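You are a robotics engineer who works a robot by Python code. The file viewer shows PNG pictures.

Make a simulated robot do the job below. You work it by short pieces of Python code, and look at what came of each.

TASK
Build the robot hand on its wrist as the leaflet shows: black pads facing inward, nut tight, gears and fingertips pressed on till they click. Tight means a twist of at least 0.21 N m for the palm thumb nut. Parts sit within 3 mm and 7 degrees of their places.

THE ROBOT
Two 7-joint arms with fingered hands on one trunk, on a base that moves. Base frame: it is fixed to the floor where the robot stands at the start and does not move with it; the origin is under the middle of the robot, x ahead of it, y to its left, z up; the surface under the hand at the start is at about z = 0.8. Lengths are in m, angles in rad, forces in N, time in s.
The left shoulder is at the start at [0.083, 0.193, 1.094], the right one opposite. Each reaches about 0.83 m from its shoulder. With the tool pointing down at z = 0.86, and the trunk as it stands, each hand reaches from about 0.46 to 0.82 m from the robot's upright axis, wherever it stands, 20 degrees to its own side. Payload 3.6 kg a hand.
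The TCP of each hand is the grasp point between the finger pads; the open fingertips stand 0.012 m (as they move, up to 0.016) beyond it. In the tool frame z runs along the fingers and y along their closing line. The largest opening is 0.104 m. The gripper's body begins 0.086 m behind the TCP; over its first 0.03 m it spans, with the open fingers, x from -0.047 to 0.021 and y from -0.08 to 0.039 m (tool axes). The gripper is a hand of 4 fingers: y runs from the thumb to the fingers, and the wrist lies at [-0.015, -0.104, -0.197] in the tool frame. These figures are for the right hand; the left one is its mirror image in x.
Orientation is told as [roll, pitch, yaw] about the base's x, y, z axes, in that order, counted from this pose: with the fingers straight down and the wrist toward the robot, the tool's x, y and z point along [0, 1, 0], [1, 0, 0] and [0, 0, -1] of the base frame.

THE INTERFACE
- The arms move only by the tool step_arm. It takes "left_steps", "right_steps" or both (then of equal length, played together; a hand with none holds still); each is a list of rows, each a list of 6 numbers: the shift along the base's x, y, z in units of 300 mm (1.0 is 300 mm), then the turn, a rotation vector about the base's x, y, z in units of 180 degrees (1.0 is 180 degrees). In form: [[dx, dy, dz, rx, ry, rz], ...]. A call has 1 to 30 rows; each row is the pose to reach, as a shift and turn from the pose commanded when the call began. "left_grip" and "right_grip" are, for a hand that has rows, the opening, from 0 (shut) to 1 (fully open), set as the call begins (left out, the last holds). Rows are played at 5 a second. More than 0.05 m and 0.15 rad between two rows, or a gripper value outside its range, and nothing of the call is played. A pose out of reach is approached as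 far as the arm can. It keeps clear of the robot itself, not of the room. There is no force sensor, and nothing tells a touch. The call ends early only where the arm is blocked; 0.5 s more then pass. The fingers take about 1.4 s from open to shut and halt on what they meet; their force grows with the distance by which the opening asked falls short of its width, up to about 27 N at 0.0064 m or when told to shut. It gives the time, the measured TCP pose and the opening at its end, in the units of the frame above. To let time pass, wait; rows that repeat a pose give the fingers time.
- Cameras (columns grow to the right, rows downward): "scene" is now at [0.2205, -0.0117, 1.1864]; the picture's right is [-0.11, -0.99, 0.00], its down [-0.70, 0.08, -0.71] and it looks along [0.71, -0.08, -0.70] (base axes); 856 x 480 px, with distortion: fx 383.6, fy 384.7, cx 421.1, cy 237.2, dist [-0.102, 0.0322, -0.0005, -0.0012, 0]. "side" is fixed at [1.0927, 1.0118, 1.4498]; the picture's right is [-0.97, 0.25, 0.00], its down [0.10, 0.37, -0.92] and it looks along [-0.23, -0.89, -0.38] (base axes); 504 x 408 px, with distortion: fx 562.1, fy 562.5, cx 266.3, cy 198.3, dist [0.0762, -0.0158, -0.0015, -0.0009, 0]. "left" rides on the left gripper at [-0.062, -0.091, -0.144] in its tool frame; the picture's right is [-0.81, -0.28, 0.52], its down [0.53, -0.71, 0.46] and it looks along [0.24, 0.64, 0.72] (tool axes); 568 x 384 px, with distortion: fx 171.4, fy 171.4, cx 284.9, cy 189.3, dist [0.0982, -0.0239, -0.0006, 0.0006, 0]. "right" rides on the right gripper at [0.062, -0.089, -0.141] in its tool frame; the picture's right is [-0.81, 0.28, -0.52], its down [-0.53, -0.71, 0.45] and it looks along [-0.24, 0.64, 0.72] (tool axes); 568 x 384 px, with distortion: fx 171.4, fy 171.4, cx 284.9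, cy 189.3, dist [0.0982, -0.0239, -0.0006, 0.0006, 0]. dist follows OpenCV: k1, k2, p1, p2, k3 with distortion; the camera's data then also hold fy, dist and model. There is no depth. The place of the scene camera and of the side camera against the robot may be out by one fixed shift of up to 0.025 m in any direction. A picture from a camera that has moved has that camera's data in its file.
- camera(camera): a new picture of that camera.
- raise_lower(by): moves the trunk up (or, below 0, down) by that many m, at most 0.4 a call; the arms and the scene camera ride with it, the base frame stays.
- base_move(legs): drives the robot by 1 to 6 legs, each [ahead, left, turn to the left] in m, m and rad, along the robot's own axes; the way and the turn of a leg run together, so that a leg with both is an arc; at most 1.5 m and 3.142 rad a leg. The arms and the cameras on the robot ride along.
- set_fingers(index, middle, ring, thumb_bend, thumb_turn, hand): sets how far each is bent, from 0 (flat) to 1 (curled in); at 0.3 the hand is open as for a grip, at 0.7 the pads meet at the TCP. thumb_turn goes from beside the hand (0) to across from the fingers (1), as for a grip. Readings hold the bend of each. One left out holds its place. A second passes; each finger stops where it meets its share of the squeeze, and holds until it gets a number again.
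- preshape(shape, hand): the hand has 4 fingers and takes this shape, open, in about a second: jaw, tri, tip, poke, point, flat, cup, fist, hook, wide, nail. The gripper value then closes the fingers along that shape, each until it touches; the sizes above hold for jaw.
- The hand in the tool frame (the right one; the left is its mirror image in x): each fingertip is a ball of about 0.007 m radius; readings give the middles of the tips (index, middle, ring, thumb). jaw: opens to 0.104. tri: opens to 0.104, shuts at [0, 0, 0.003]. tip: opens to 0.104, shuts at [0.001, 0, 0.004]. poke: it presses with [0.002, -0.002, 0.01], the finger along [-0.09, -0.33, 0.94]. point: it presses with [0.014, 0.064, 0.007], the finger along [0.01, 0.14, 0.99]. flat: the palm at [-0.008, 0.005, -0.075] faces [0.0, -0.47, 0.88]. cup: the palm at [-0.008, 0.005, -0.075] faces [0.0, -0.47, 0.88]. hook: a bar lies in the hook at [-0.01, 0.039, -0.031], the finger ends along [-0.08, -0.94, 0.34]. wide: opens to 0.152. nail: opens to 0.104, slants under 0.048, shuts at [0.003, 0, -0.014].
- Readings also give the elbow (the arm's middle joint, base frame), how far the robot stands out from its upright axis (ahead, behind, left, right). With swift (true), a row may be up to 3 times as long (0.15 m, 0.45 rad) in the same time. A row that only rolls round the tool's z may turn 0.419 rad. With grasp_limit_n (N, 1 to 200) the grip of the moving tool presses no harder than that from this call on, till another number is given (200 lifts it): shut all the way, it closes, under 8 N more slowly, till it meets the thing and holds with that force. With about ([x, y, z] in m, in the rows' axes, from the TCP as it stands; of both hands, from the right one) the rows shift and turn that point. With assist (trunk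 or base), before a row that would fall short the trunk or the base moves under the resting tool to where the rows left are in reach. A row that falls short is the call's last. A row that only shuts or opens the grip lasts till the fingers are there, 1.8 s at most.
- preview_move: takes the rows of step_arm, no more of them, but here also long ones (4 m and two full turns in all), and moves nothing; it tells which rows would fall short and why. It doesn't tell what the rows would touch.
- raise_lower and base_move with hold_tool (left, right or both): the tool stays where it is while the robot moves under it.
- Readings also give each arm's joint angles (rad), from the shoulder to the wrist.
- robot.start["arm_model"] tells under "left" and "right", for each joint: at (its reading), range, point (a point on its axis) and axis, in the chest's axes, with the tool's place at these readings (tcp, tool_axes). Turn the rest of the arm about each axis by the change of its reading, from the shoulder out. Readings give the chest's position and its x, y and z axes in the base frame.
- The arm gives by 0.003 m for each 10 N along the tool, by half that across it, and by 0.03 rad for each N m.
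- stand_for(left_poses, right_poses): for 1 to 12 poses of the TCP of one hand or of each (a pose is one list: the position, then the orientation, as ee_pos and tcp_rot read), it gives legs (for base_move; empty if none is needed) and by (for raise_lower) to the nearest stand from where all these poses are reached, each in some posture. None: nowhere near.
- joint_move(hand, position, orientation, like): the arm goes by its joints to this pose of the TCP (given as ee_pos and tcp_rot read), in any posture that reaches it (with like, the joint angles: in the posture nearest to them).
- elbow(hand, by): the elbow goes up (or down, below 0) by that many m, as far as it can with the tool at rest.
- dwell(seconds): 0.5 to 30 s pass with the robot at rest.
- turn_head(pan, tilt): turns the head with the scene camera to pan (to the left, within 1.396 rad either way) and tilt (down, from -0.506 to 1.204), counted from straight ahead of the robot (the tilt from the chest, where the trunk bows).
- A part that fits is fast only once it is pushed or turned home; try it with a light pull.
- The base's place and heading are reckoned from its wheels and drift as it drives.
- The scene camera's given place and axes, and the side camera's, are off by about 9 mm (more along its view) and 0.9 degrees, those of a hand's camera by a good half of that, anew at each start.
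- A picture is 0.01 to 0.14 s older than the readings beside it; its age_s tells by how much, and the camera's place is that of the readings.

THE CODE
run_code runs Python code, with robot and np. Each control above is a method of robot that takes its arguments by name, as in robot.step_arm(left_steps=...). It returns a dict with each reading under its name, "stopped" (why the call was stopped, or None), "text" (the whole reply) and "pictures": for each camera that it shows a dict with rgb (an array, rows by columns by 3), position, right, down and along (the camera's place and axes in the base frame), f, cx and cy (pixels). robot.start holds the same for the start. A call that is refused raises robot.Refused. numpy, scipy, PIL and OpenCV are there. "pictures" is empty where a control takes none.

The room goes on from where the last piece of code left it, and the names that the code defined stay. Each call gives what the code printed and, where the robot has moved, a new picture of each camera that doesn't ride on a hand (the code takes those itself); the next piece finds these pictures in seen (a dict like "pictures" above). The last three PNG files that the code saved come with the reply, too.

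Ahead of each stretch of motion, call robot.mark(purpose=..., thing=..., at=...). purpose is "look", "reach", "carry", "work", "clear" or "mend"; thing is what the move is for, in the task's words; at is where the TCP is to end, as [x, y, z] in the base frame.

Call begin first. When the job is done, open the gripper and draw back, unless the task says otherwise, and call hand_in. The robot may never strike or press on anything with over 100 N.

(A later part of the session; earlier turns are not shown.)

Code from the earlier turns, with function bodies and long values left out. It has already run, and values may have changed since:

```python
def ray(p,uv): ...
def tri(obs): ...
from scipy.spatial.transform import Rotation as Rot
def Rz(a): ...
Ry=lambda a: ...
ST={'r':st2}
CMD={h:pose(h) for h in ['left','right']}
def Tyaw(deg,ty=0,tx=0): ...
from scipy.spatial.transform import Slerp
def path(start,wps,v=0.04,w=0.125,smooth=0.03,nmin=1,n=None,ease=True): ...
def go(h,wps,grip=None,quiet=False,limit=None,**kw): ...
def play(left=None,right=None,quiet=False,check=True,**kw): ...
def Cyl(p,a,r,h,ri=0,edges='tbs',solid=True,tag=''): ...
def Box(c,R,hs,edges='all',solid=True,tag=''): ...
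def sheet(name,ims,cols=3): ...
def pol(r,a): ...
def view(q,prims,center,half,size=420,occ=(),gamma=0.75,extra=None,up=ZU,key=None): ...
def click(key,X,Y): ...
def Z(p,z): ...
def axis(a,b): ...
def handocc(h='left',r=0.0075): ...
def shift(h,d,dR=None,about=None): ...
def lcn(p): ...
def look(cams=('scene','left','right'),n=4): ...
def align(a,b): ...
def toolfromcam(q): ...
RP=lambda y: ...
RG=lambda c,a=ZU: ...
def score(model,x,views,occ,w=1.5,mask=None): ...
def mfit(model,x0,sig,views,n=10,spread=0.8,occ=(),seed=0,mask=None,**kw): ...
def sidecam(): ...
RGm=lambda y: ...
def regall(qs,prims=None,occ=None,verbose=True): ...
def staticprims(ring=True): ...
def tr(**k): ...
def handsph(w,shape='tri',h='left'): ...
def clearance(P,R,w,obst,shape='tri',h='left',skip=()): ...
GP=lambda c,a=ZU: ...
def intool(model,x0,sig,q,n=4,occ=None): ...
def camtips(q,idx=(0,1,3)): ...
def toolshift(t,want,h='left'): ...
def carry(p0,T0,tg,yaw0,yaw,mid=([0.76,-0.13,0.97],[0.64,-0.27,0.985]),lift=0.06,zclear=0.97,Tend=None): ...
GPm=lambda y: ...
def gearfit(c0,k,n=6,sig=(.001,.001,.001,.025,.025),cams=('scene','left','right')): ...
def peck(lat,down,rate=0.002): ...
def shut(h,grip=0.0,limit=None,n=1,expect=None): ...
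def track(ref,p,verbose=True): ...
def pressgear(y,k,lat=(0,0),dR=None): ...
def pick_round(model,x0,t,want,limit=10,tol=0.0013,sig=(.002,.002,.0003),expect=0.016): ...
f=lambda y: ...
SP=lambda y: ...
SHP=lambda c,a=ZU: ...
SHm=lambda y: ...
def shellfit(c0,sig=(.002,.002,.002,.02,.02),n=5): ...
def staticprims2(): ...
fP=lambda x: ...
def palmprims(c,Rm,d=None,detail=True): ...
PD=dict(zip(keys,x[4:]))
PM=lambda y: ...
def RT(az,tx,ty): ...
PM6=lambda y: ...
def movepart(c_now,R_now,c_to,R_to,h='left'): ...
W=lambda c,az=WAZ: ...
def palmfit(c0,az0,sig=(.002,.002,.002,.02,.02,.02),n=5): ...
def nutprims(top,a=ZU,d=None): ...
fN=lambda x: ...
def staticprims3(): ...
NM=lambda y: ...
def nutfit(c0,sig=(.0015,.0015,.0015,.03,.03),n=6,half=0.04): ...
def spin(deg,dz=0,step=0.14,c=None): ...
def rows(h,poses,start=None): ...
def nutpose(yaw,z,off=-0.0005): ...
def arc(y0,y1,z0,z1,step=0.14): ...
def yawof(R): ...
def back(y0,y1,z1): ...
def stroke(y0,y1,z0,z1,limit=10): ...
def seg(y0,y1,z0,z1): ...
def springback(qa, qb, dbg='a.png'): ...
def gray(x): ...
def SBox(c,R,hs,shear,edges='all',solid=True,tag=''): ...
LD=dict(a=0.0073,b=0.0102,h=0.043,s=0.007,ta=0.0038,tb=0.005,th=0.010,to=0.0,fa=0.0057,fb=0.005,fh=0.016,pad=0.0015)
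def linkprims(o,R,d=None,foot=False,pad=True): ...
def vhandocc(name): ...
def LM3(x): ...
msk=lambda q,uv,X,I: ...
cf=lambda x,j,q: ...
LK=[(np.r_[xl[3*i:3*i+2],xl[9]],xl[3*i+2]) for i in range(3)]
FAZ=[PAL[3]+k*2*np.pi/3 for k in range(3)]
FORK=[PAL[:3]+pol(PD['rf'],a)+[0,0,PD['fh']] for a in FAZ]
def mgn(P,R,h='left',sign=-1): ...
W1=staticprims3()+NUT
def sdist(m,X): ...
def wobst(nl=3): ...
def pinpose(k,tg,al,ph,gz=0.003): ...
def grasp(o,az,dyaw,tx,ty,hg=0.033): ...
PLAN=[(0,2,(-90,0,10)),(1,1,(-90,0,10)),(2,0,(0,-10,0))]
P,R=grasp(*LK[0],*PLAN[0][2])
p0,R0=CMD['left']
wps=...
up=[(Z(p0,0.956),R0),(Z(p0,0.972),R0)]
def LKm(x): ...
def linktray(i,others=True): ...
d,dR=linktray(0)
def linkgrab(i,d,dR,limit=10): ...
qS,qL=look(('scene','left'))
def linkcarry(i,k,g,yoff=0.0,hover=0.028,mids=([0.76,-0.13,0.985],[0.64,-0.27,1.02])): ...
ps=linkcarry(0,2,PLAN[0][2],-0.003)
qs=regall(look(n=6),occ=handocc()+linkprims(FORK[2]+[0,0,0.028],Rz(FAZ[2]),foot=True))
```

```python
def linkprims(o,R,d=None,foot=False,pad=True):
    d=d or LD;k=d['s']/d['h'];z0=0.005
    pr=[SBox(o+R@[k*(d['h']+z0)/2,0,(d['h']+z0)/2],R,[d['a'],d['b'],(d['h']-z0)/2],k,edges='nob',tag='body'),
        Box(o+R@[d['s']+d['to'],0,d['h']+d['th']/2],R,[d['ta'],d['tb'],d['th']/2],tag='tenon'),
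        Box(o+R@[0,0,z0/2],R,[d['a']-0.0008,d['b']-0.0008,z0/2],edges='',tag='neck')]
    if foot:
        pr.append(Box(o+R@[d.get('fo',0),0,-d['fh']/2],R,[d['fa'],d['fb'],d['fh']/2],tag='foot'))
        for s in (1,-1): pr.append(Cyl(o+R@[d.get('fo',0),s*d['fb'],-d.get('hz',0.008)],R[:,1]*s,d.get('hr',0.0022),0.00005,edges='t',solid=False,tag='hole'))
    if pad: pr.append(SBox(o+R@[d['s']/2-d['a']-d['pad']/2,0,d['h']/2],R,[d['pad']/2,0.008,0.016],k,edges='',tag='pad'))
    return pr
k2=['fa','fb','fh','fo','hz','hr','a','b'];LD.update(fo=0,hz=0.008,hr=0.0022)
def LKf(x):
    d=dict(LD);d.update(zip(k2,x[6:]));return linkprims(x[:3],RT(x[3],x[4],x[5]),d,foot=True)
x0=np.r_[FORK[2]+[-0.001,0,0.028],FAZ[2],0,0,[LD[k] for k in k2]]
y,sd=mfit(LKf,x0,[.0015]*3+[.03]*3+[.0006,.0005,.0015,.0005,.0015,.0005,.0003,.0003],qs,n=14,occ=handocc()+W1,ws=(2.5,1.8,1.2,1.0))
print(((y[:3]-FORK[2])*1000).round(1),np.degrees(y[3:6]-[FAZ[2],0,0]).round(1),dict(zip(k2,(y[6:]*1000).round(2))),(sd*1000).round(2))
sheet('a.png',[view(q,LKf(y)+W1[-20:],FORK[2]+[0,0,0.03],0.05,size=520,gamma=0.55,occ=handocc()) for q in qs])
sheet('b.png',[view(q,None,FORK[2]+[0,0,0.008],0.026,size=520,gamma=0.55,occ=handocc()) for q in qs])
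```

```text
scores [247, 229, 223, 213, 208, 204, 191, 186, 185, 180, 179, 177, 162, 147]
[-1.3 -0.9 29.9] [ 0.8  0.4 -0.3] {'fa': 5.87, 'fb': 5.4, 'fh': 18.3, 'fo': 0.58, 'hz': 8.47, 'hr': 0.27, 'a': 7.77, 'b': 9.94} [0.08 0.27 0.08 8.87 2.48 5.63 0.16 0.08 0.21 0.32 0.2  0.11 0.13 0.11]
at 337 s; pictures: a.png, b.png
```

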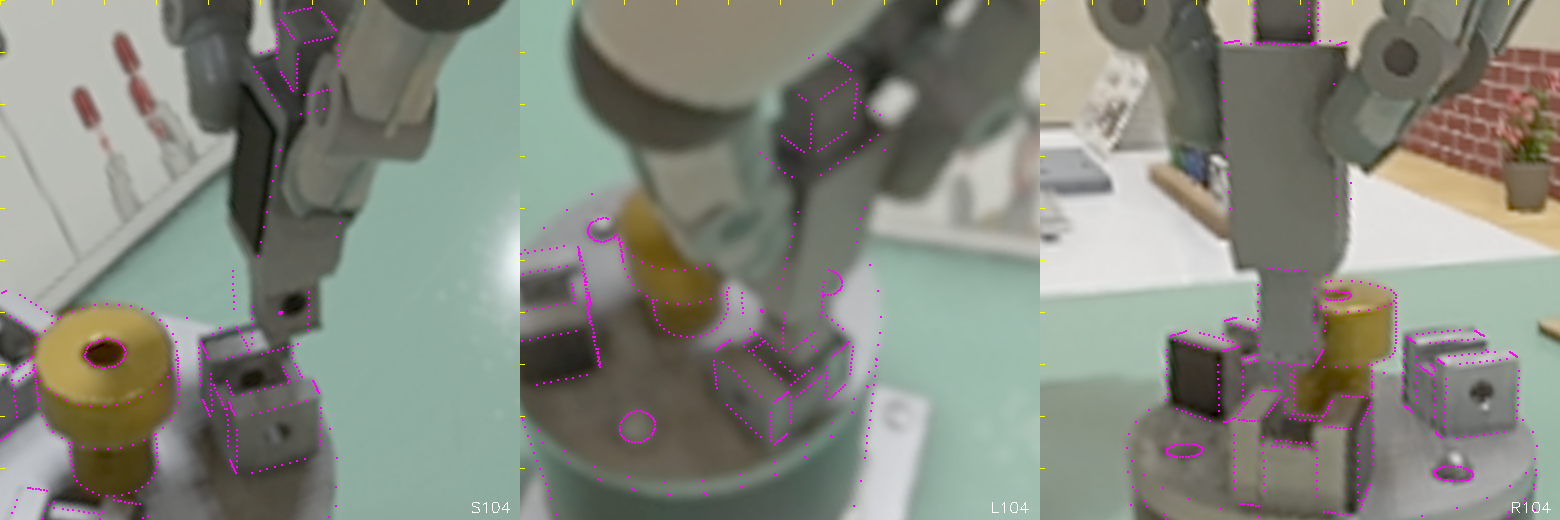

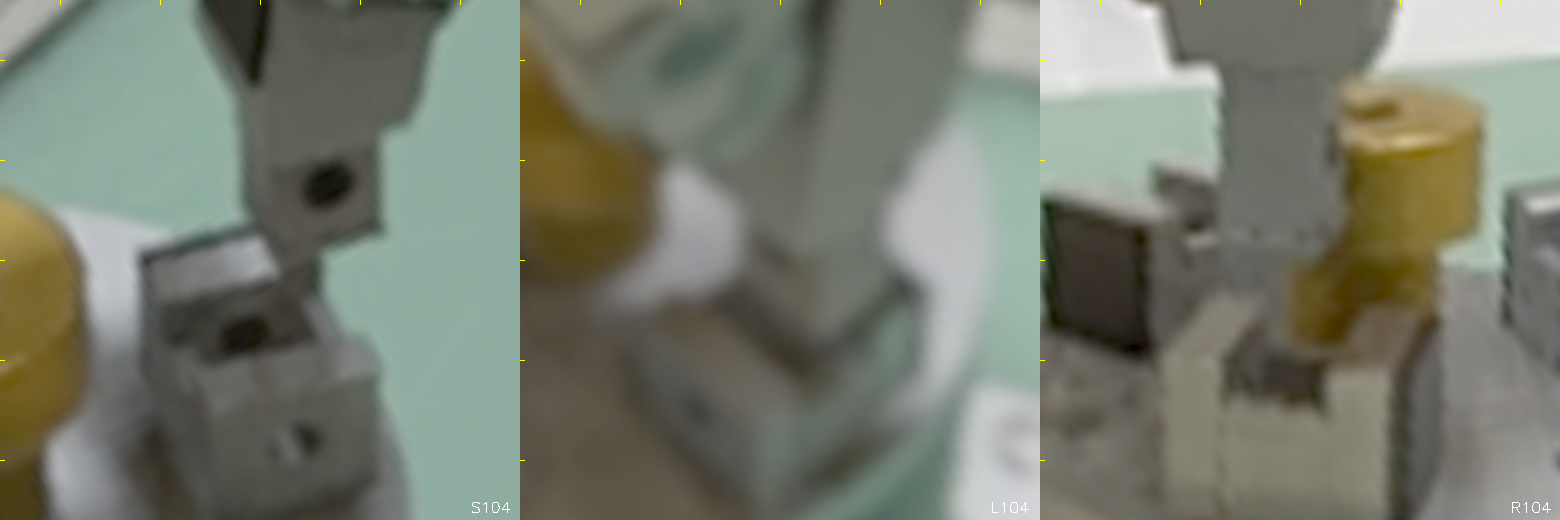

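```python
Rk=Rz(FAZ[2]);rad=Rk[:,0];tan=Rk[:,1]
# foot corner outer/CW/bottom, seen in S and R
Xa,e=tri([click('S104',384,231),click('R104',181,250)]);print('outer-CW bottom',(Rk.T@(Xa-FORK[2])*1000).round(1),e)
Xb,e=tri([click('S104',381,137),click('R104',181,68)]);print('outer-CW top',(Rk.T@(Xb-FORK[2])*1000).round(1),e)
def onplane(key,X,Y,p0,n):
    q,uv=click(key,X,Y);v=ray(q,uv);return q['position']+v*((p0-q['position'])@n)/(v@n)
for nm,(X,Y) in dict(hole=(328,186),inner=(282,268),h1=(304,190),h2=(353,182)).items(): print(nm,(Rk.T@(onplane('S104',X,Y,Xa,tan)-FORK[2])*1000).round(1))
print('fork hole CW',(Rk.T@(onplane('S104',296,442,FORK[2]-tan*PD['ft'],tan)-FORK[2])*1000).round(1),'CCW inner',(Rk.T@(onplane('S104',245,335,FORK[2]+tan*PD['pt'],tan)-FORK[2])*1000).round(1))
k2=['fa','fb','fh','fo','hz','a','b'];LD['hr']=0.0026
x0=np.r_[Xb-Rk@[0.0058,-0.005,0],FAZ[2],0,0,[LD[k] for k in k2]]
y,sd=mfit(LKf,x0,[.001]*3+[.03]*3+[.0005,.0004,.001,.0005,.001,.0003,.0003],qs,n=14,occ=handocc()+W1,ws=(2,1.5,1.2,1.0))
print((Rk.T@(y[:3]-FORK[2])*1000).round(1),np.degrees(y[3:6]-[FAZ[2],0,0]).round(1),dict(zip(k2,(y[6:]*1000).round(2))),(sd*1000).round(2))
sheet('a.png',[view(q,LKf(y)+W1[-20:],FORK[2]+[0,0,0.03],0.05,size=520,gamma=0.55,occ=handocc()) for q in qs])
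```

```text
outer-CW bottom [11.5 -4.9 12.4] [array([0.1, 0.3]), array([-0.3,  0.1])]
outer-CW top [ 9.3 -6.4 28.7] [array([-0.2, -1.5]), array([ 1.3, -0.7])]
hole [ 5.3 -4.9 20.8]
inner [ 0.6 -4.9 11.2]
h1 [ 2.8 -4.9 21. ]
h2 [ 7.9 -4.9 20.5]
fork hole CW [ -0.1 -11.2  -7.4] CCW inner [ 0.3  5.3 -8.1]
scores [274, 262, 255, 253, 230, 229, 227, 216, 205, 205, 203, 203, 201, 176]
[ 4.  -0.6 29.4] [0.5 0.7 2.7] {'fa': 5.7, 'fb': 4.95, 'fh': 17.15, 'fo': 0.59, 'hz': 8.14, 'a': 8.0, 'b': 9.78} [0.08 0.23 0.06 8.8  2.45 5.11 0.09 0.07 0.17 0.28 0.19 0.11 0.11]
at 337 s; pictures: a.png
```

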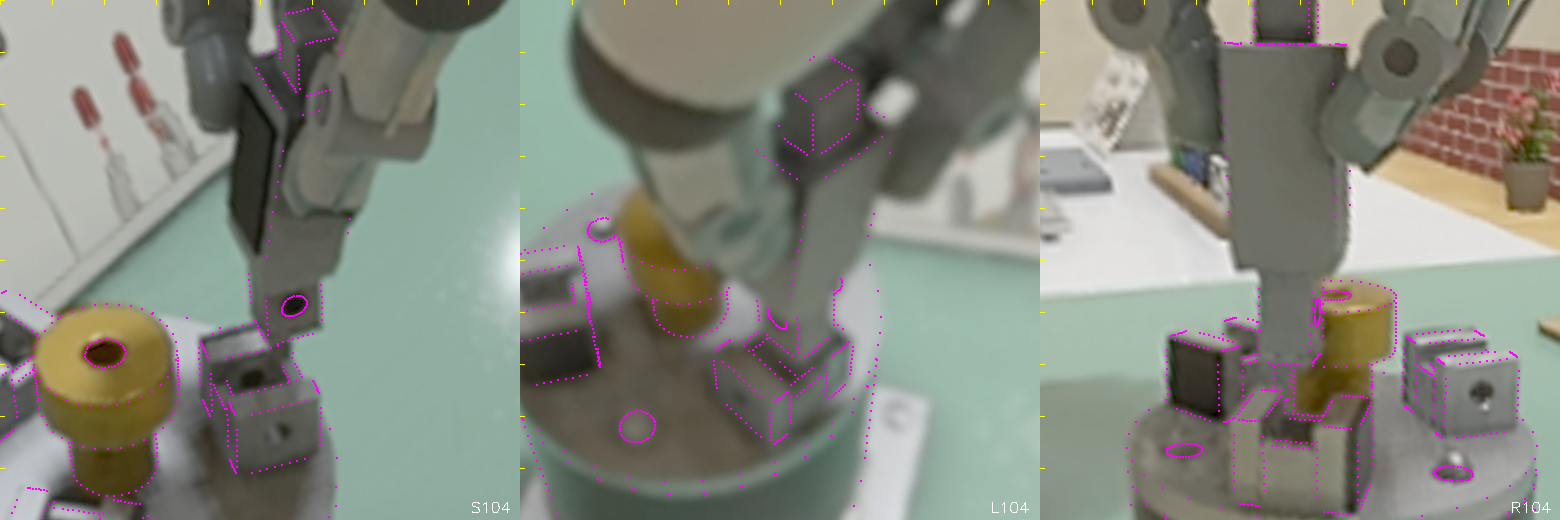

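```python
LD.update(pw=0.0078,p0=0.007,p1=0.037,pad=0.0012,fa=0.0057,fb=0.005,fh=0.017,fo=0,hz=0.008)
def linkprims(o,R,d=None,foot=False,pad=True):
    d=d or LD;k=d['s']/d['h'];z0=0.005
    pr=[SBox(o+R@[k*(d['h']+z0)/2,0,(d['h']+z0)/2],R,[d['a'],d['b'],(d['h']-z0)/2],k,edges='nob',tag='body'),
        Box(o+R@[d['s']+d['to'],0,d['h']+d['th']/2],R,[d['ta'],d['tb'],d['th']/2],tag='tenon'),
        Box(o+R@[0,0,z0/2],R,[d['a']-0.0008,d['b']-0.0008,z0/2],edges='',tag='neck')]
    if foot:
        pr.append(Box(o+R@[d.get('fo',0),0,-d['fh']/2],R,[d['fa'],d['fb'],d['fh']/2],tag='foot'))
        for s in (1,-1): pr.append(Cyl(o+R@[d.get('fo',0),s*d['fb'],-d.get('hz',0.008)],R[:,1]*s,d.get('hr',0.0022),0.00005,edges='t',solid=False,tag='hole'))
    if pad:
        zc=(d['p0']+d['p1'])/2
        pr.append(SBox(o+R@[k*zc-d['a']-d['pad']/2,0,zc],R,[d['pad']/2,d['pw'],(d['p1']-d['p0'])/2],k,edges='all' if foot else '',tag='pad'))
    return pr
k2=['fa','fb','fh','fo','hz','pw','p0','p1','pad','s']
res=[]
for t in (0,3,6,9):
    R_=Rk@Ry(-np.radians(t));o=FORK[2]+Rk@[0.0053,-0.0005,0.0208]+R_@[0,0,0.008]
    x0=np.r_[o,FAZ[2],-rad[0]*np.radians(t),-rad[1]*np.radians(t),[LD[k] for k in k2]]
    y,sd=mfit(LKf,x0,[.001]*3+[.03]*3+[.0004,.0003,.0008,.001,.001,.0007,.0015,.0015,.0005,.0005],qs,n=5,spread=0.4,occ=handocc()+W1,ws=(2,1.5,1.2,1.0))
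    s=score(LKf,y,qs,handocc()+W1);res.append((s,y))
    print(t,round(s),(Rk.T@(y[:3]-FORK[2])*1000).round(1),np.degrees(y[3]-FAZ[2]).round(1),np.degrees(Rk.T@axis(*y[4:6]))[:2].round(1),dict(zip(k2,(y[6:]*1000).round(1))))
y=max(res,key=lambda r:r[0])[1]
sheet('a.png',[view(q,LKf(y),FORK[2]+[0,0,0.045],0.045,size=520,gamma=0.55,occ=handocc()) for q in qs]+[view(q,None,FORK[2]+[0,0,0.045],0.045,size=520,gamma=0.55,occ=handocc()) for q in qs])
```

```text
scores [281, 253, 248, 248, 241]
0 281 [ 3.2 -0.5 29.8] -0.1 [-0.7  0.2] {'fa': 5.6, 'fb': 5.0, 'fh': 17.5, 'fo': 1.8, 'hz': 8.6, 'pw': 8.6, 'p0': 5.8, 'p1': 36.3, 'pad': 0.7, 's': 7.2}
scores [322, 314, 313, 308, 276]
3 322 [ 3.8 -0.6 29.4] 0.9 [-2.7 -0. ] {'fa': 5.7, 'fb': 5.0, 'fh': 17.3, 'fo': 0.8, 'hz': 8.0, 'pw': 7.6, 'p0': 4.5, 'p1': 37.7, 'pad': 0.1, 's': 7.2}
scores [299, 295, 255, 237, 230]
6 299 [ 3.3 -0.6 29.4] 0.8 [-2.9 -0.1] {'fa': 5.7, 'fb': 5.0, 'fh': 17.2, 'fo': 1.2, 'hz': 8.1, 'pw': 8.5, 'p0': 6.5, 'p1': 36.3, 'pad': 0.7, 's': 7.7}
scores [216, 214, 213, 210, 198]
9 216 [ 4.3 -0.4 28.7] 0.9 [-5.9  0.9] {'fa': 5.8, 'fb': 5.0, 'fh': 16.8, 'fo': -0.1, 'hz': 7.6, 'pw': 7.7, 'p0': 6.6, 'p1': 38.4, 'pad': 0.9, 's': 7.1}
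at 337 s; pictures: a.png
```

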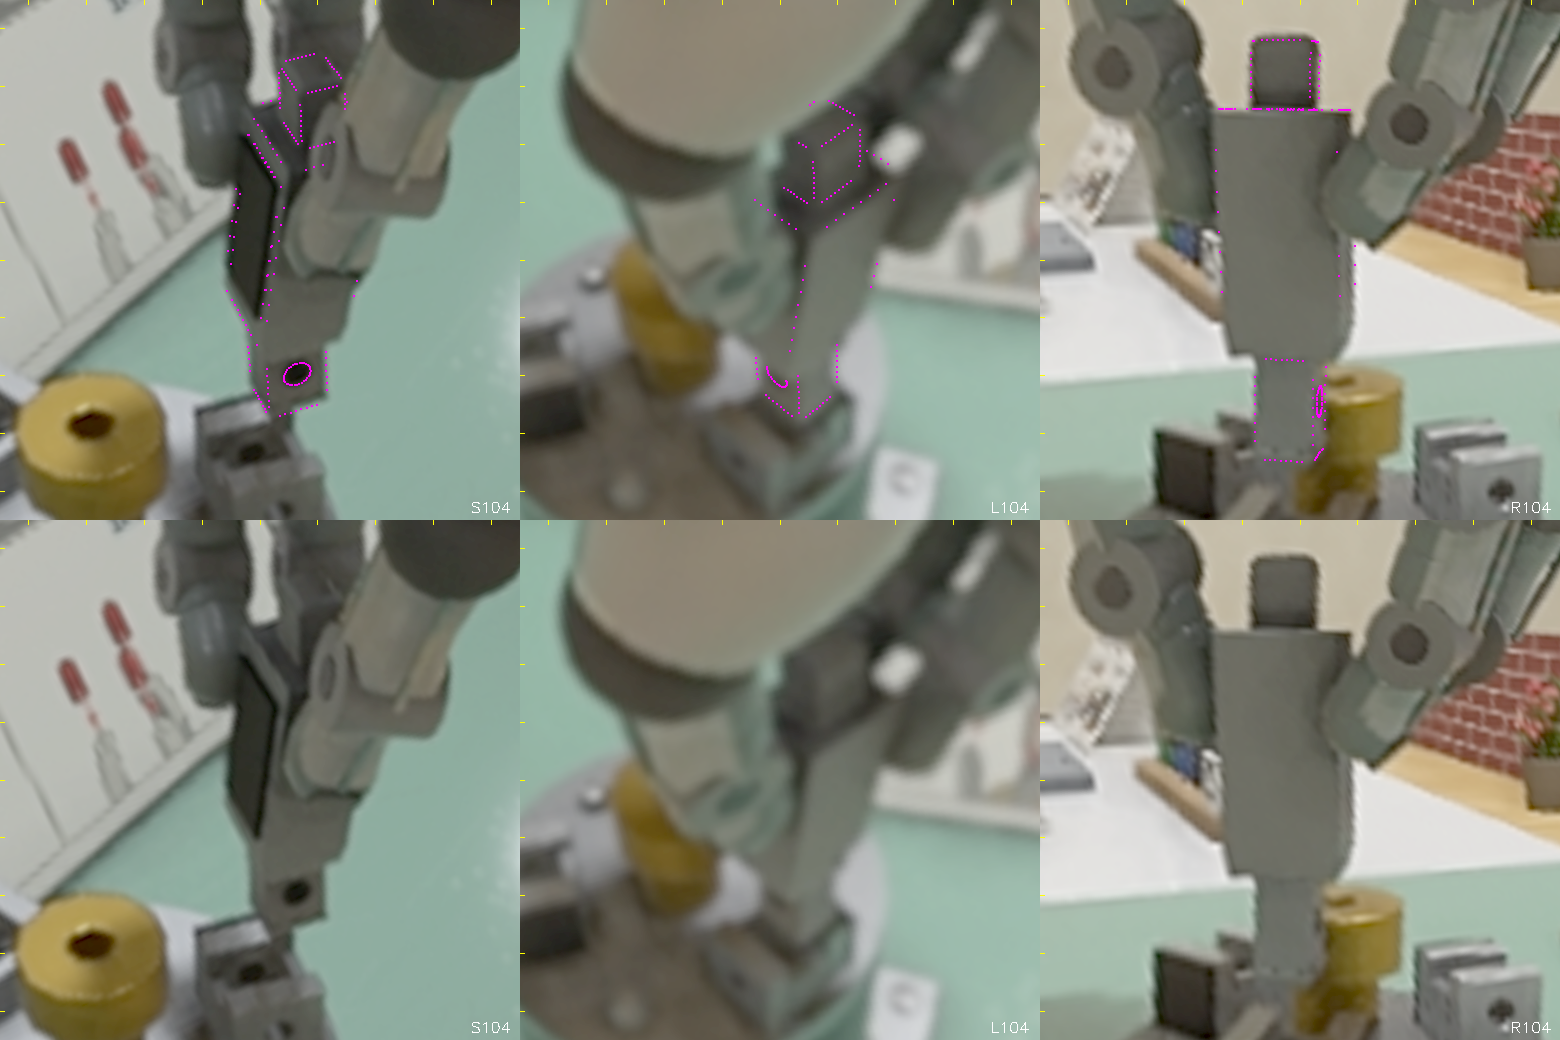

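```python
LD.update(fo=0.0009,p0=0.0055,p1=0.0368,pad=0.0005,pw=0.008,fa=0.0057,fb=0.005,fh=0.0172,hz=0.008)
def LKF(x): return linkprims(x[:3],RT(x[3],x[4],x[5]),foot=True)
def seat(k): return FORK[k]-pol(LD['fo'],FAZ[k])
def linkfit(k,x0,sig=(.0015,.0015,.0015,.02,.02,.02),n=10,qs=None,half=0.04):
    if qs is None: qs=regall(look(n=5),occ=handocc()+LKF(x0))
    y,sd=mfit(LKF,x0,sig,qs,n=n,occ=handocc()+W1,ws=(2.5,1.8,1.2,1.0));Rk=Rz(FAZ[k]);R=RT(*y[3:]);fb=y[:3]+R@[LD['fo'],0,-LD['fh']]
    print('foot bottom (rad,tan,z over cheeks) mm',(Rk.T@(fb-FORK[k])*1000).round(1),'yaw',np.degrees(y[3]-FAZ[k]).round(1),'lean',np.degrees(Rk.T@axis(*y[4:6]))[:2].round(1))
    sheet('a.png',[view(q,LKF(y)+W1[-20:],y[:3]+[0,0,0.008],half,size=480,gamma=0.55,occ=handocc()) for q in qs]);return y
def linkto(k,y,h,gain=1.0):
    """pose that brings the foot's bottom h above the cheeks"""
    x=np.r_[seat(k)+[0,0,h+LD['fh']],FAZ[k],0,0];x[3:]=y[3:]+gain*(x[3:]-y[3:])
    Rn=RT(*x[3:]);x[:3]=FORK[k]+[0,0,h]-Rn@[LD['fo'],0,-LD['fh']]
    return movepart(y[:3],RT(*y[3:]),x[:3],Rn),x
y=linkfit(2,y[:6],sig=(.0005,.0005,.0005,.01,.01,.01),qs=qs,n=4)
tg,x=linkto(2,y,0.002)
go('left',[tg],v=0.005,w=0.03)
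y=linkfit(2,x)
```

```text
scores [303, 296, 295, 289]
foot bottom (rad,tan,z over cheeks) mm [ 5.3 -0.6 12.3] yaw 0.8 lean [-2.4  0. ]
left t 338.7 pos [ 0.5889 -0.3649  0.9863] err mm [-0.8 -0.2 -1.2] rot err deg [-0.23  0.07 -0.06] w 0.0144 chest [0.2281, -0.2081, 1.0923]
snap 105
S105 reg shift [-0.07 -0.28] ; L105 reg shift [ 0.12 -0.71] [-1.3 -0.4  1.6]; R105 reg shift [ 0.17 -0.37] ; 
scores [264, 264, 263, 263, 263, 262, 262, 226, 208, 140]
foot bottom (rad,tan,z over cheeks) mm [-0.7  0.   3. ] yaw 0.3 lean [-0.1  0.1]
at 339 s; pictures: scene, side, a.png
```

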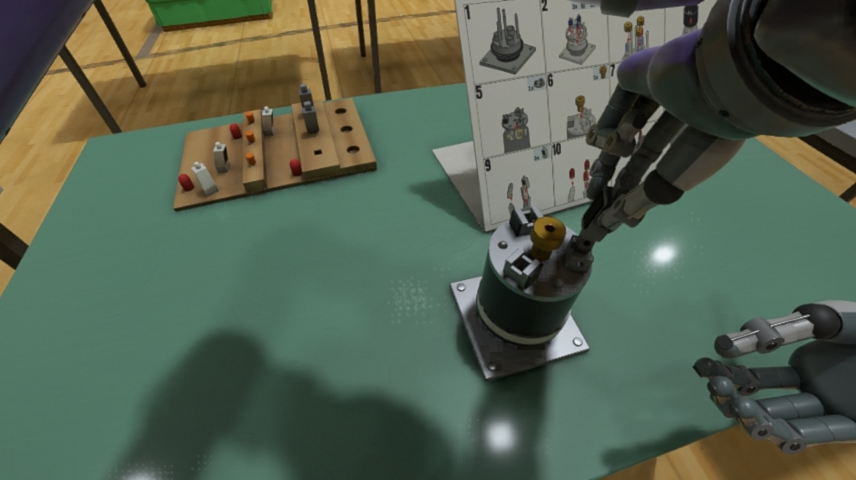

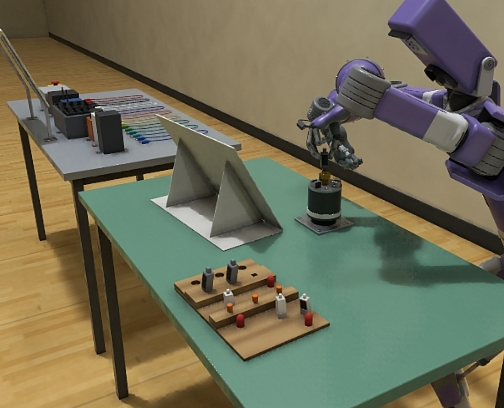

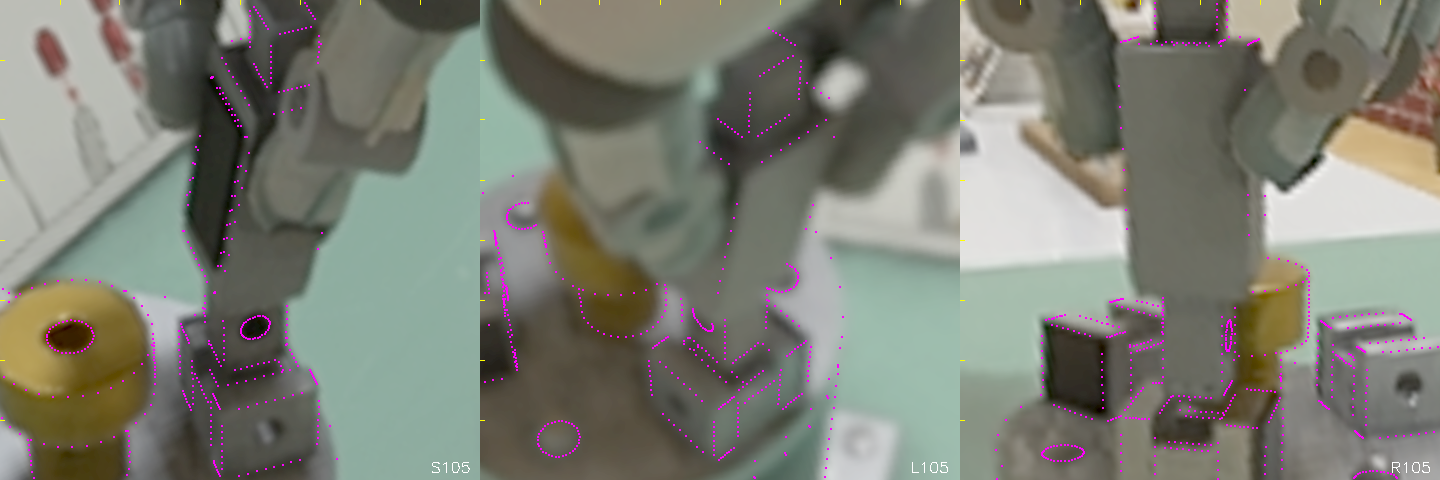

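```python
tg,x=linkto(2,y,-0.003,0.5);p0=CMD['left'][0]
play(left=path(CMD['left'],[(Z(tg[0],p0[2]-0.0015),tg[1]),tg],v=0.002,ease=False,smooth=0.001))
y=linkfit(2,x)
```

```text
left t 339.8 pos [ 0.5888 -0.366   0.9816] err mm [-0.6 -0.5  0.1] rot err deg [-0.32  0.01  0.11] w 0.0144 chest [0.2282, -0.208, 1.0923]
snap 106
S106 reg shift [-0.11 -0.22] ; L106 reg shift [-0.49 -1.07] [-2.  -1.1  1.3]; R106 reg shift [ 0.2  -0.45] ; 
scores [249, 248, 248, 247, 247, 246, 244, 174, 159, 135]
foot bottom (rad,tan,z over cheeks) mm [ 0.6  0.  -1.6] yaw -0.5 lean [-0.1  0.5]
at 340 s; pictures: scene, side, a.png
```

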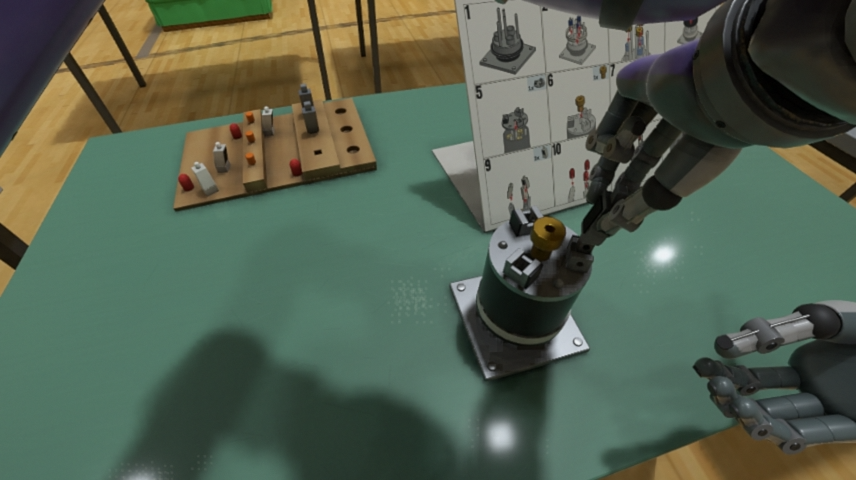

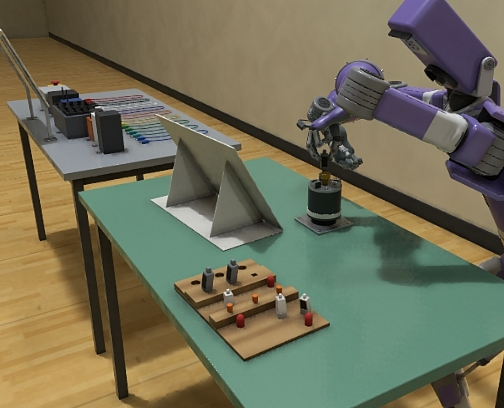

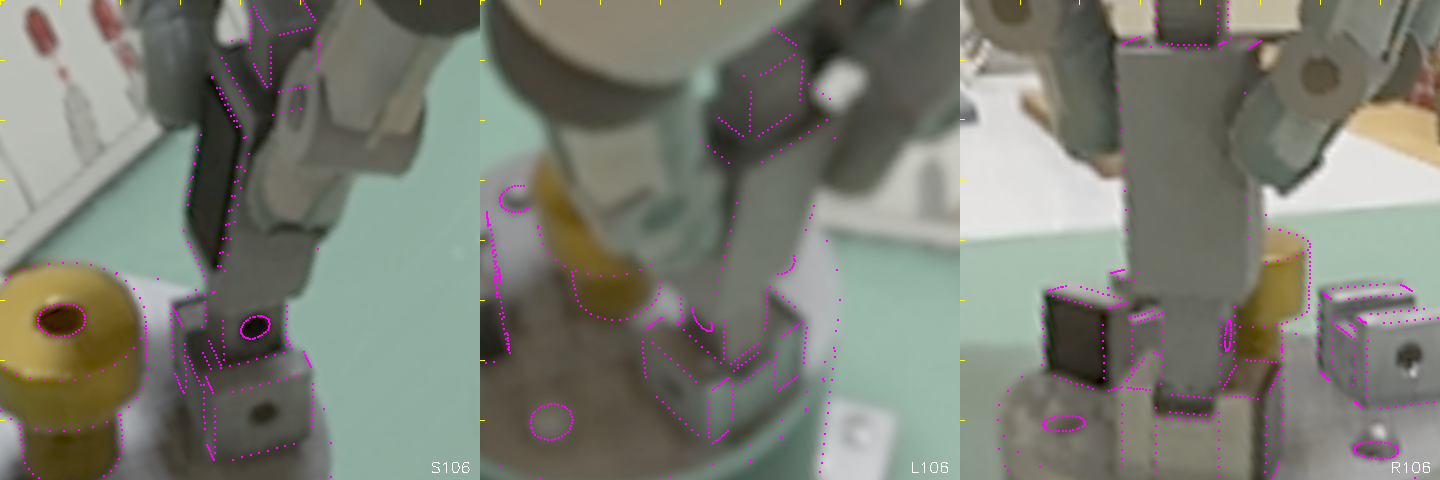

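```python
def linkdown(k,y,h,glat=0.8,v=0.002):
    R=RT(*y[3:]);fb=y[:3]+R@[LD['fo'],0,-LD['fh']];d=FORK[k]+[0,0,h]-fb;d[:2]*=glat
    play(left=path(CMD['left'],[shift('left',[d[0],d[1],-0.0008]),shift('left',d)],v=v,ease=False,smooth=0.001))
    x=y.copy();x[:3]+=d;return linkfit(k,x)
y=linkdown(2,y,-0.008)
```

```text
left t 340.9 pos [ 0.5885 -0.3668  0.9748] err mm [-1.  -1.8 -0.3] rot err deg [-0.29  0.12  0.11] w 0.0144 chest [0.2281, -0.208, 1.0923]
snap 107
S107 reg shift [-0.12 -0.24] ; L107 reg shift [-0.35 -1.29] [-2.1 -0.3  0.8]; R107 reg shift [ 0.19 -0.45] ; 
scores [211, 209, 209, 207, 206, 206, 206, 171, 171, 125]
foot bottom (rad,tan,z over cheeks) mm [-0.  -0.9 -8.8] yaw 0.1 lean [0.1 1.6]
at 341 s; pictures: scene, side, a.png
```

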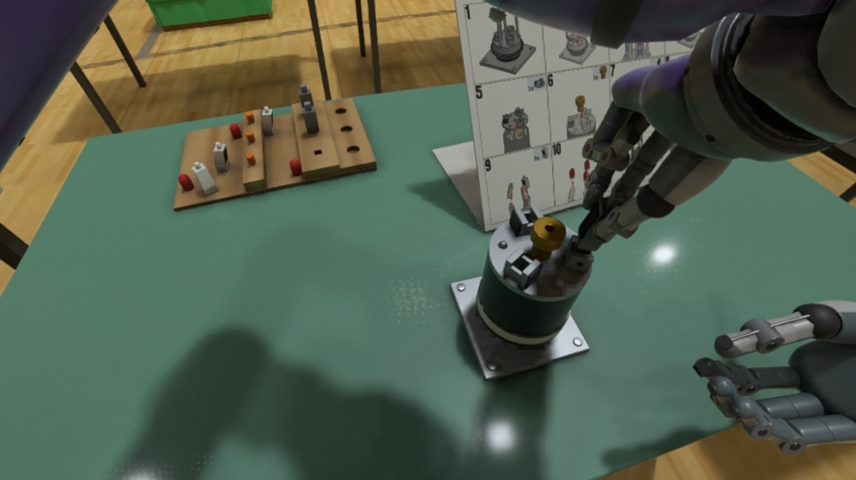

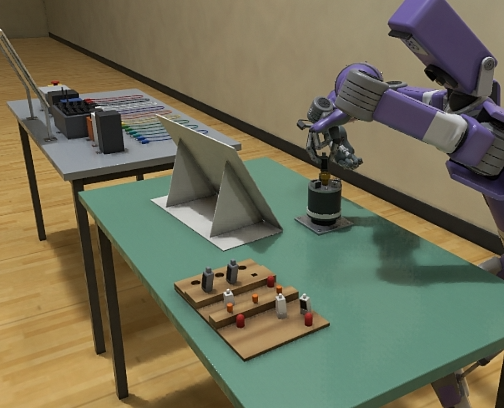

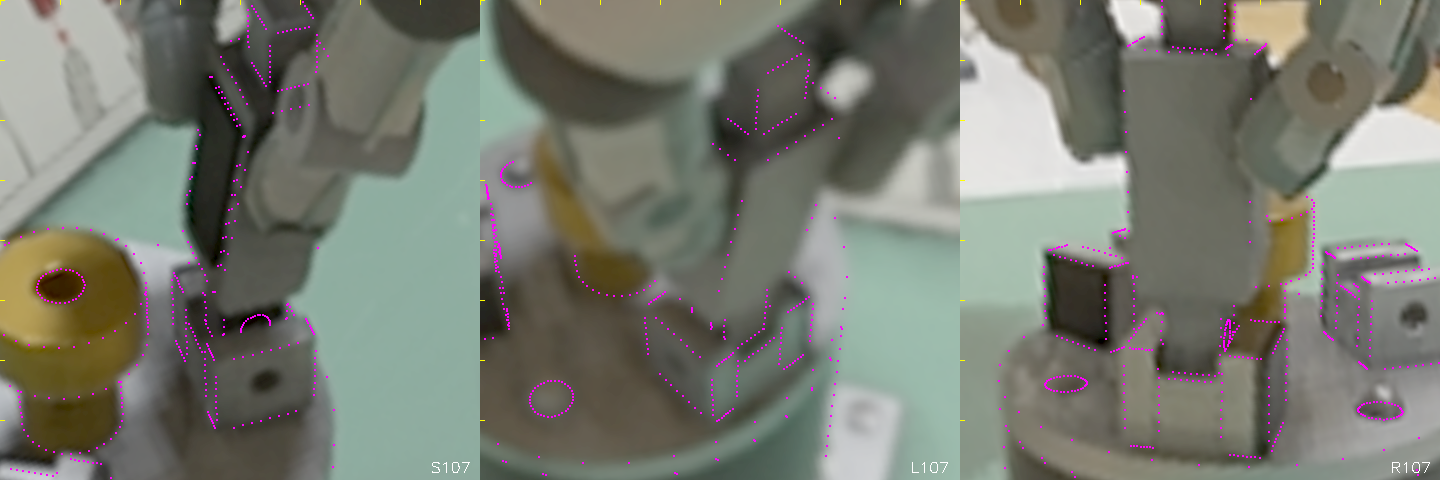

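```python
def linkhome(k,y,extra=0.0015):
    top=y[:3]+RT(*y[3:])@[0,0,0.03];d=seat(k)+[0,0,0.03-extra]-top;d[:2]*=0.7
    play(left=path(CMD['left'],[shift('left',d)],v=0.003,ease=False))
    return linkfit(k,np.r_[seat(k),FAZ[k],0,0],sig=(.0007,.0007,.0015,.015,.015,.015))
y=linkhome(2,y)
```

```text
left t 342.0 pos [ 0.5882 -0.3658  0.9662] err mm [-1.  -0.9  0.9] rot err deg [-0.26 -0.01  0.05] w 0.0151 chest [0.2279, -0.2079, 1.0923]
snap 108
S108 reg shift [-0.09 -0.19] ; L108 reg shift [1.11 0.45] [ 0.5 -0.3  2.1]; R108 reg shift [ 0.19 -0.48] ; 
scores [162, 161, 160, 160, 158, 158, 158, 156, 155, 128]
foot bottom (rad,tan,z over cheeks) mm [ -0.1  -0.1 -16.1] yaw -0.8 lean [ 0.8 -0.4]
at 342 s; pictures: scene, side, a.png
```

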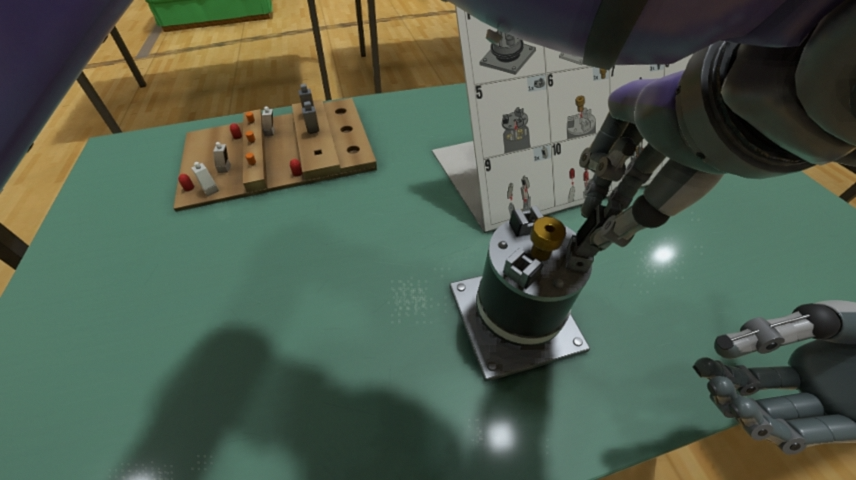

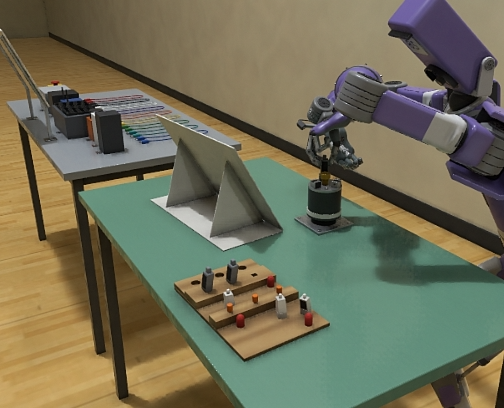

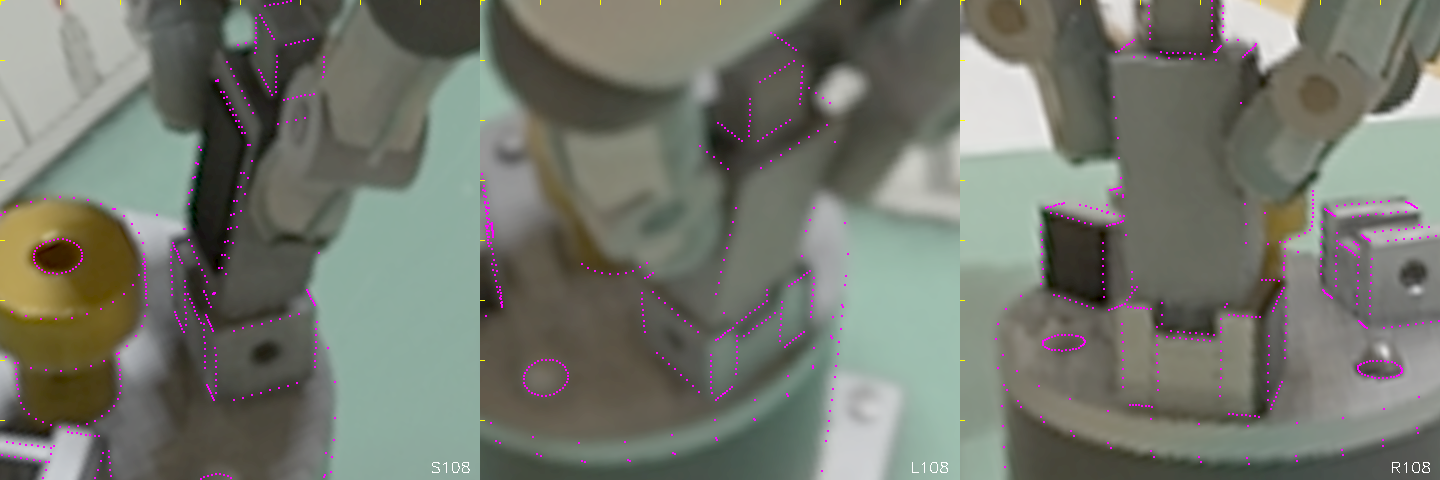

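```python
qs=regall(look(n=10),occ=handocc()+LKF(y))
sheet('a.png',[view(q,None,FORK[2]+[0,0,-0.003],0.022,size=520,gamma=0.5) for q in qs])
```

```text
snap 109
S109 reg shift [-0.09 -0.2 ] ; L109 reg shift [1.12 0.44] [ 0.5 -0.3  2.1]; R109 reg shift [ 0.2  -0.48] ; 
at 342 s; pictures: a.png
```

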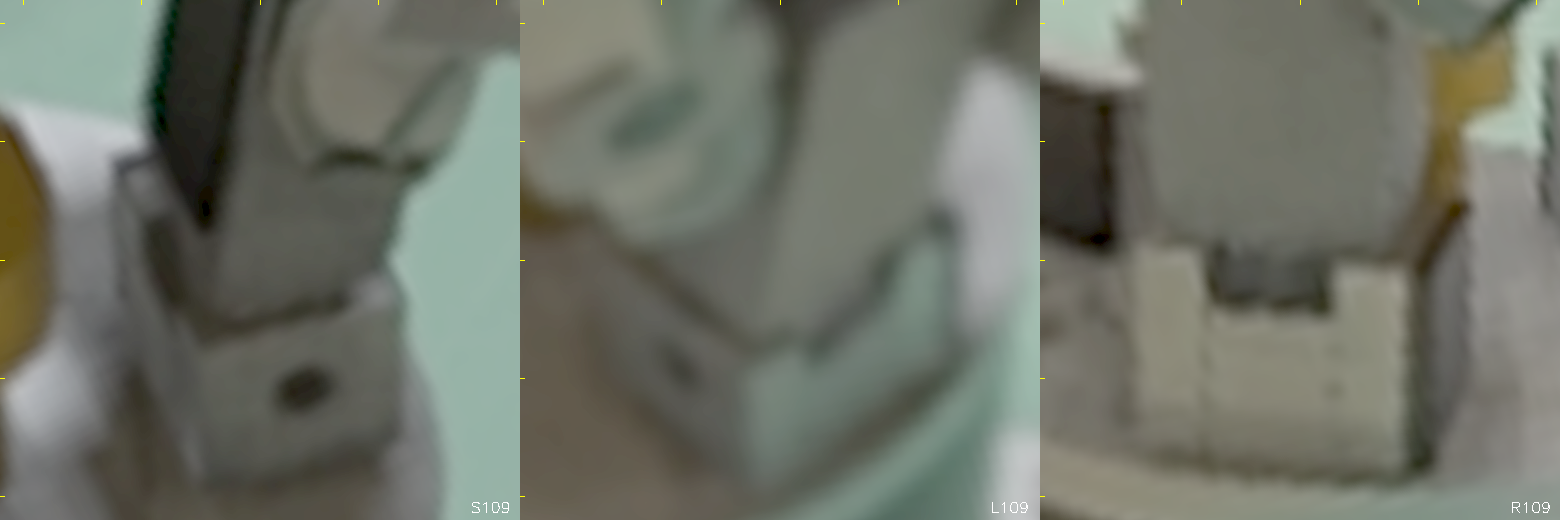

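```python
robot.mark(purpose='clear',thing='lower link',at=list(map(float,CMD['left'][0]+[0,0,0.04])))
shut('left',0.36)
y=linkfit(2,np.r_[seat(2),FAZ[2],0,0],sig=(.0007,.0007,.0015,.015,.015,.015))
```

```text
left t 343.4 pos [ 0.5874 -0.3674  0.9652] err mm [-1.8 -2.5 -0.1] rot err deg [-0.25  0.05  0.05] w 0.0373 chest [0.2281, -0.208, 1.0923]
[[-0.0092, 0.0248, 0.0043], [0.0081, 0.0256, 0.0046], [0.0253, -0.0074, -0.0554], [0.0004, -0.0264, 0.0031]]
snap 110
S110 reg shift [-0.08 -0.26] ; L110 reg shift [-0.5  -0.62] [-1.5 -1.3  1.2]; R110 reg shift [ 0.19 -0.42] ; 
scores [168, 165, 163, 163, 162, 161, 160, 160, 159, 159]
foot bottom (rad,tan,z over cheeks) mm [  0.5   0.2 -16.2] yaw 1.8 lean [-1.1 -0.7]
at 343 s; pictures: scene, side, a.png
```

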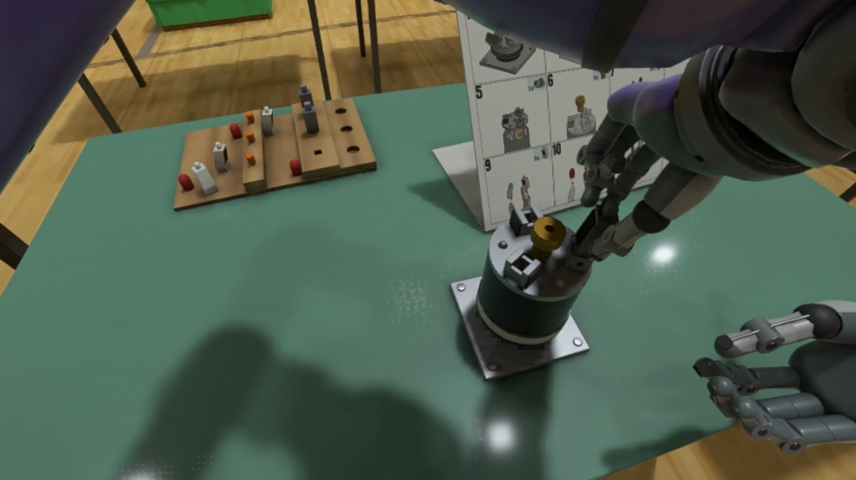

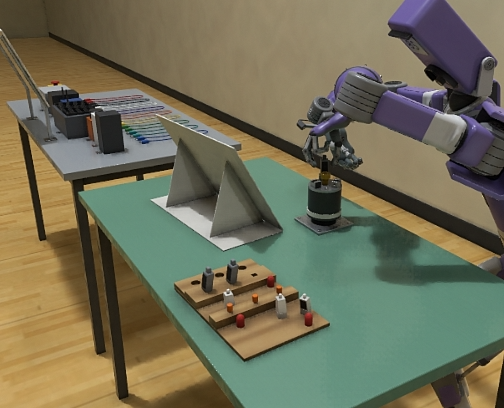

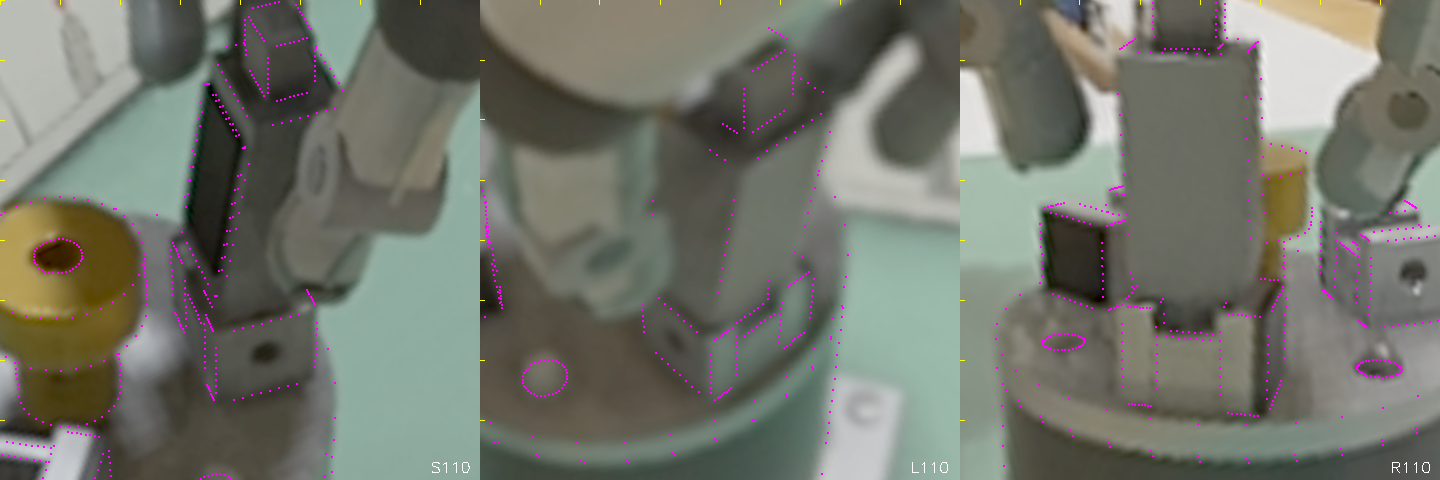

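```python
def seat(k): return FORK[k]-pol(LD['fo'],FAZ[k])+[0,0,0.0009]
LINKS={2:y.copy()}
def totray(P,R,grip,hov=0.022,rise=(0.012,0.03,0.048),mids=([0.64,-0.27,1.02],[0.76,-0.13,0.985]),thing='lower link',above=0.06):
    p0,R0=CMD['left'];y0=yawof(R0);y1=yawof(R)
    if y0>100: y0-=360
    sl=Slerp([0,1],Rot.from_matrix([Rz(np.radians(-y0))@R0,Rz(np.radians(-y1))@R]))
    mid=lambda f:Rz(np.radians(y0+(y1-y0)*f))@sl(f).as_matrix()
    up=[(p0+[0,0,z],R0) for z in rise]
    ps=up+path(up[-1],[(np.array(mids[0]),mid(0.2)),(np.array(mids[1]),mid(0.65)),(P-R[:,2]*above,R),(P-R[:,2]*hov,R)],smooth=0.035,w=0.135)
    robot.mark(purpose='reach',thing=thing,at=list(map(float,P)))
    return play(left=ps,left_grip=grip)
P,R=grasp(*LK[1],*PLAN[1][2])
totray(P,R,0.36)
d,dR=linktray(1)
```

```text
left t 347.2 pos [ 0.9015 -0.0405  0.8825] err mm [-2.3 -0.2 -1.1] rot err deg [-0.03  0.26 -0.23] w 0.0375 chest [0.2289, -0.2082, 1.096]
snap 111
scores [57, 56, 56, 56, 26]
link [ 0.9116 -0.0379  0.8251] [199.4  -0.1  -0.1] goal in tool mm [-0.3  0.1 21. ] rot [-0.1 -0.2 -0.1]
at 347 s; pictures: scene, side, a.png
```

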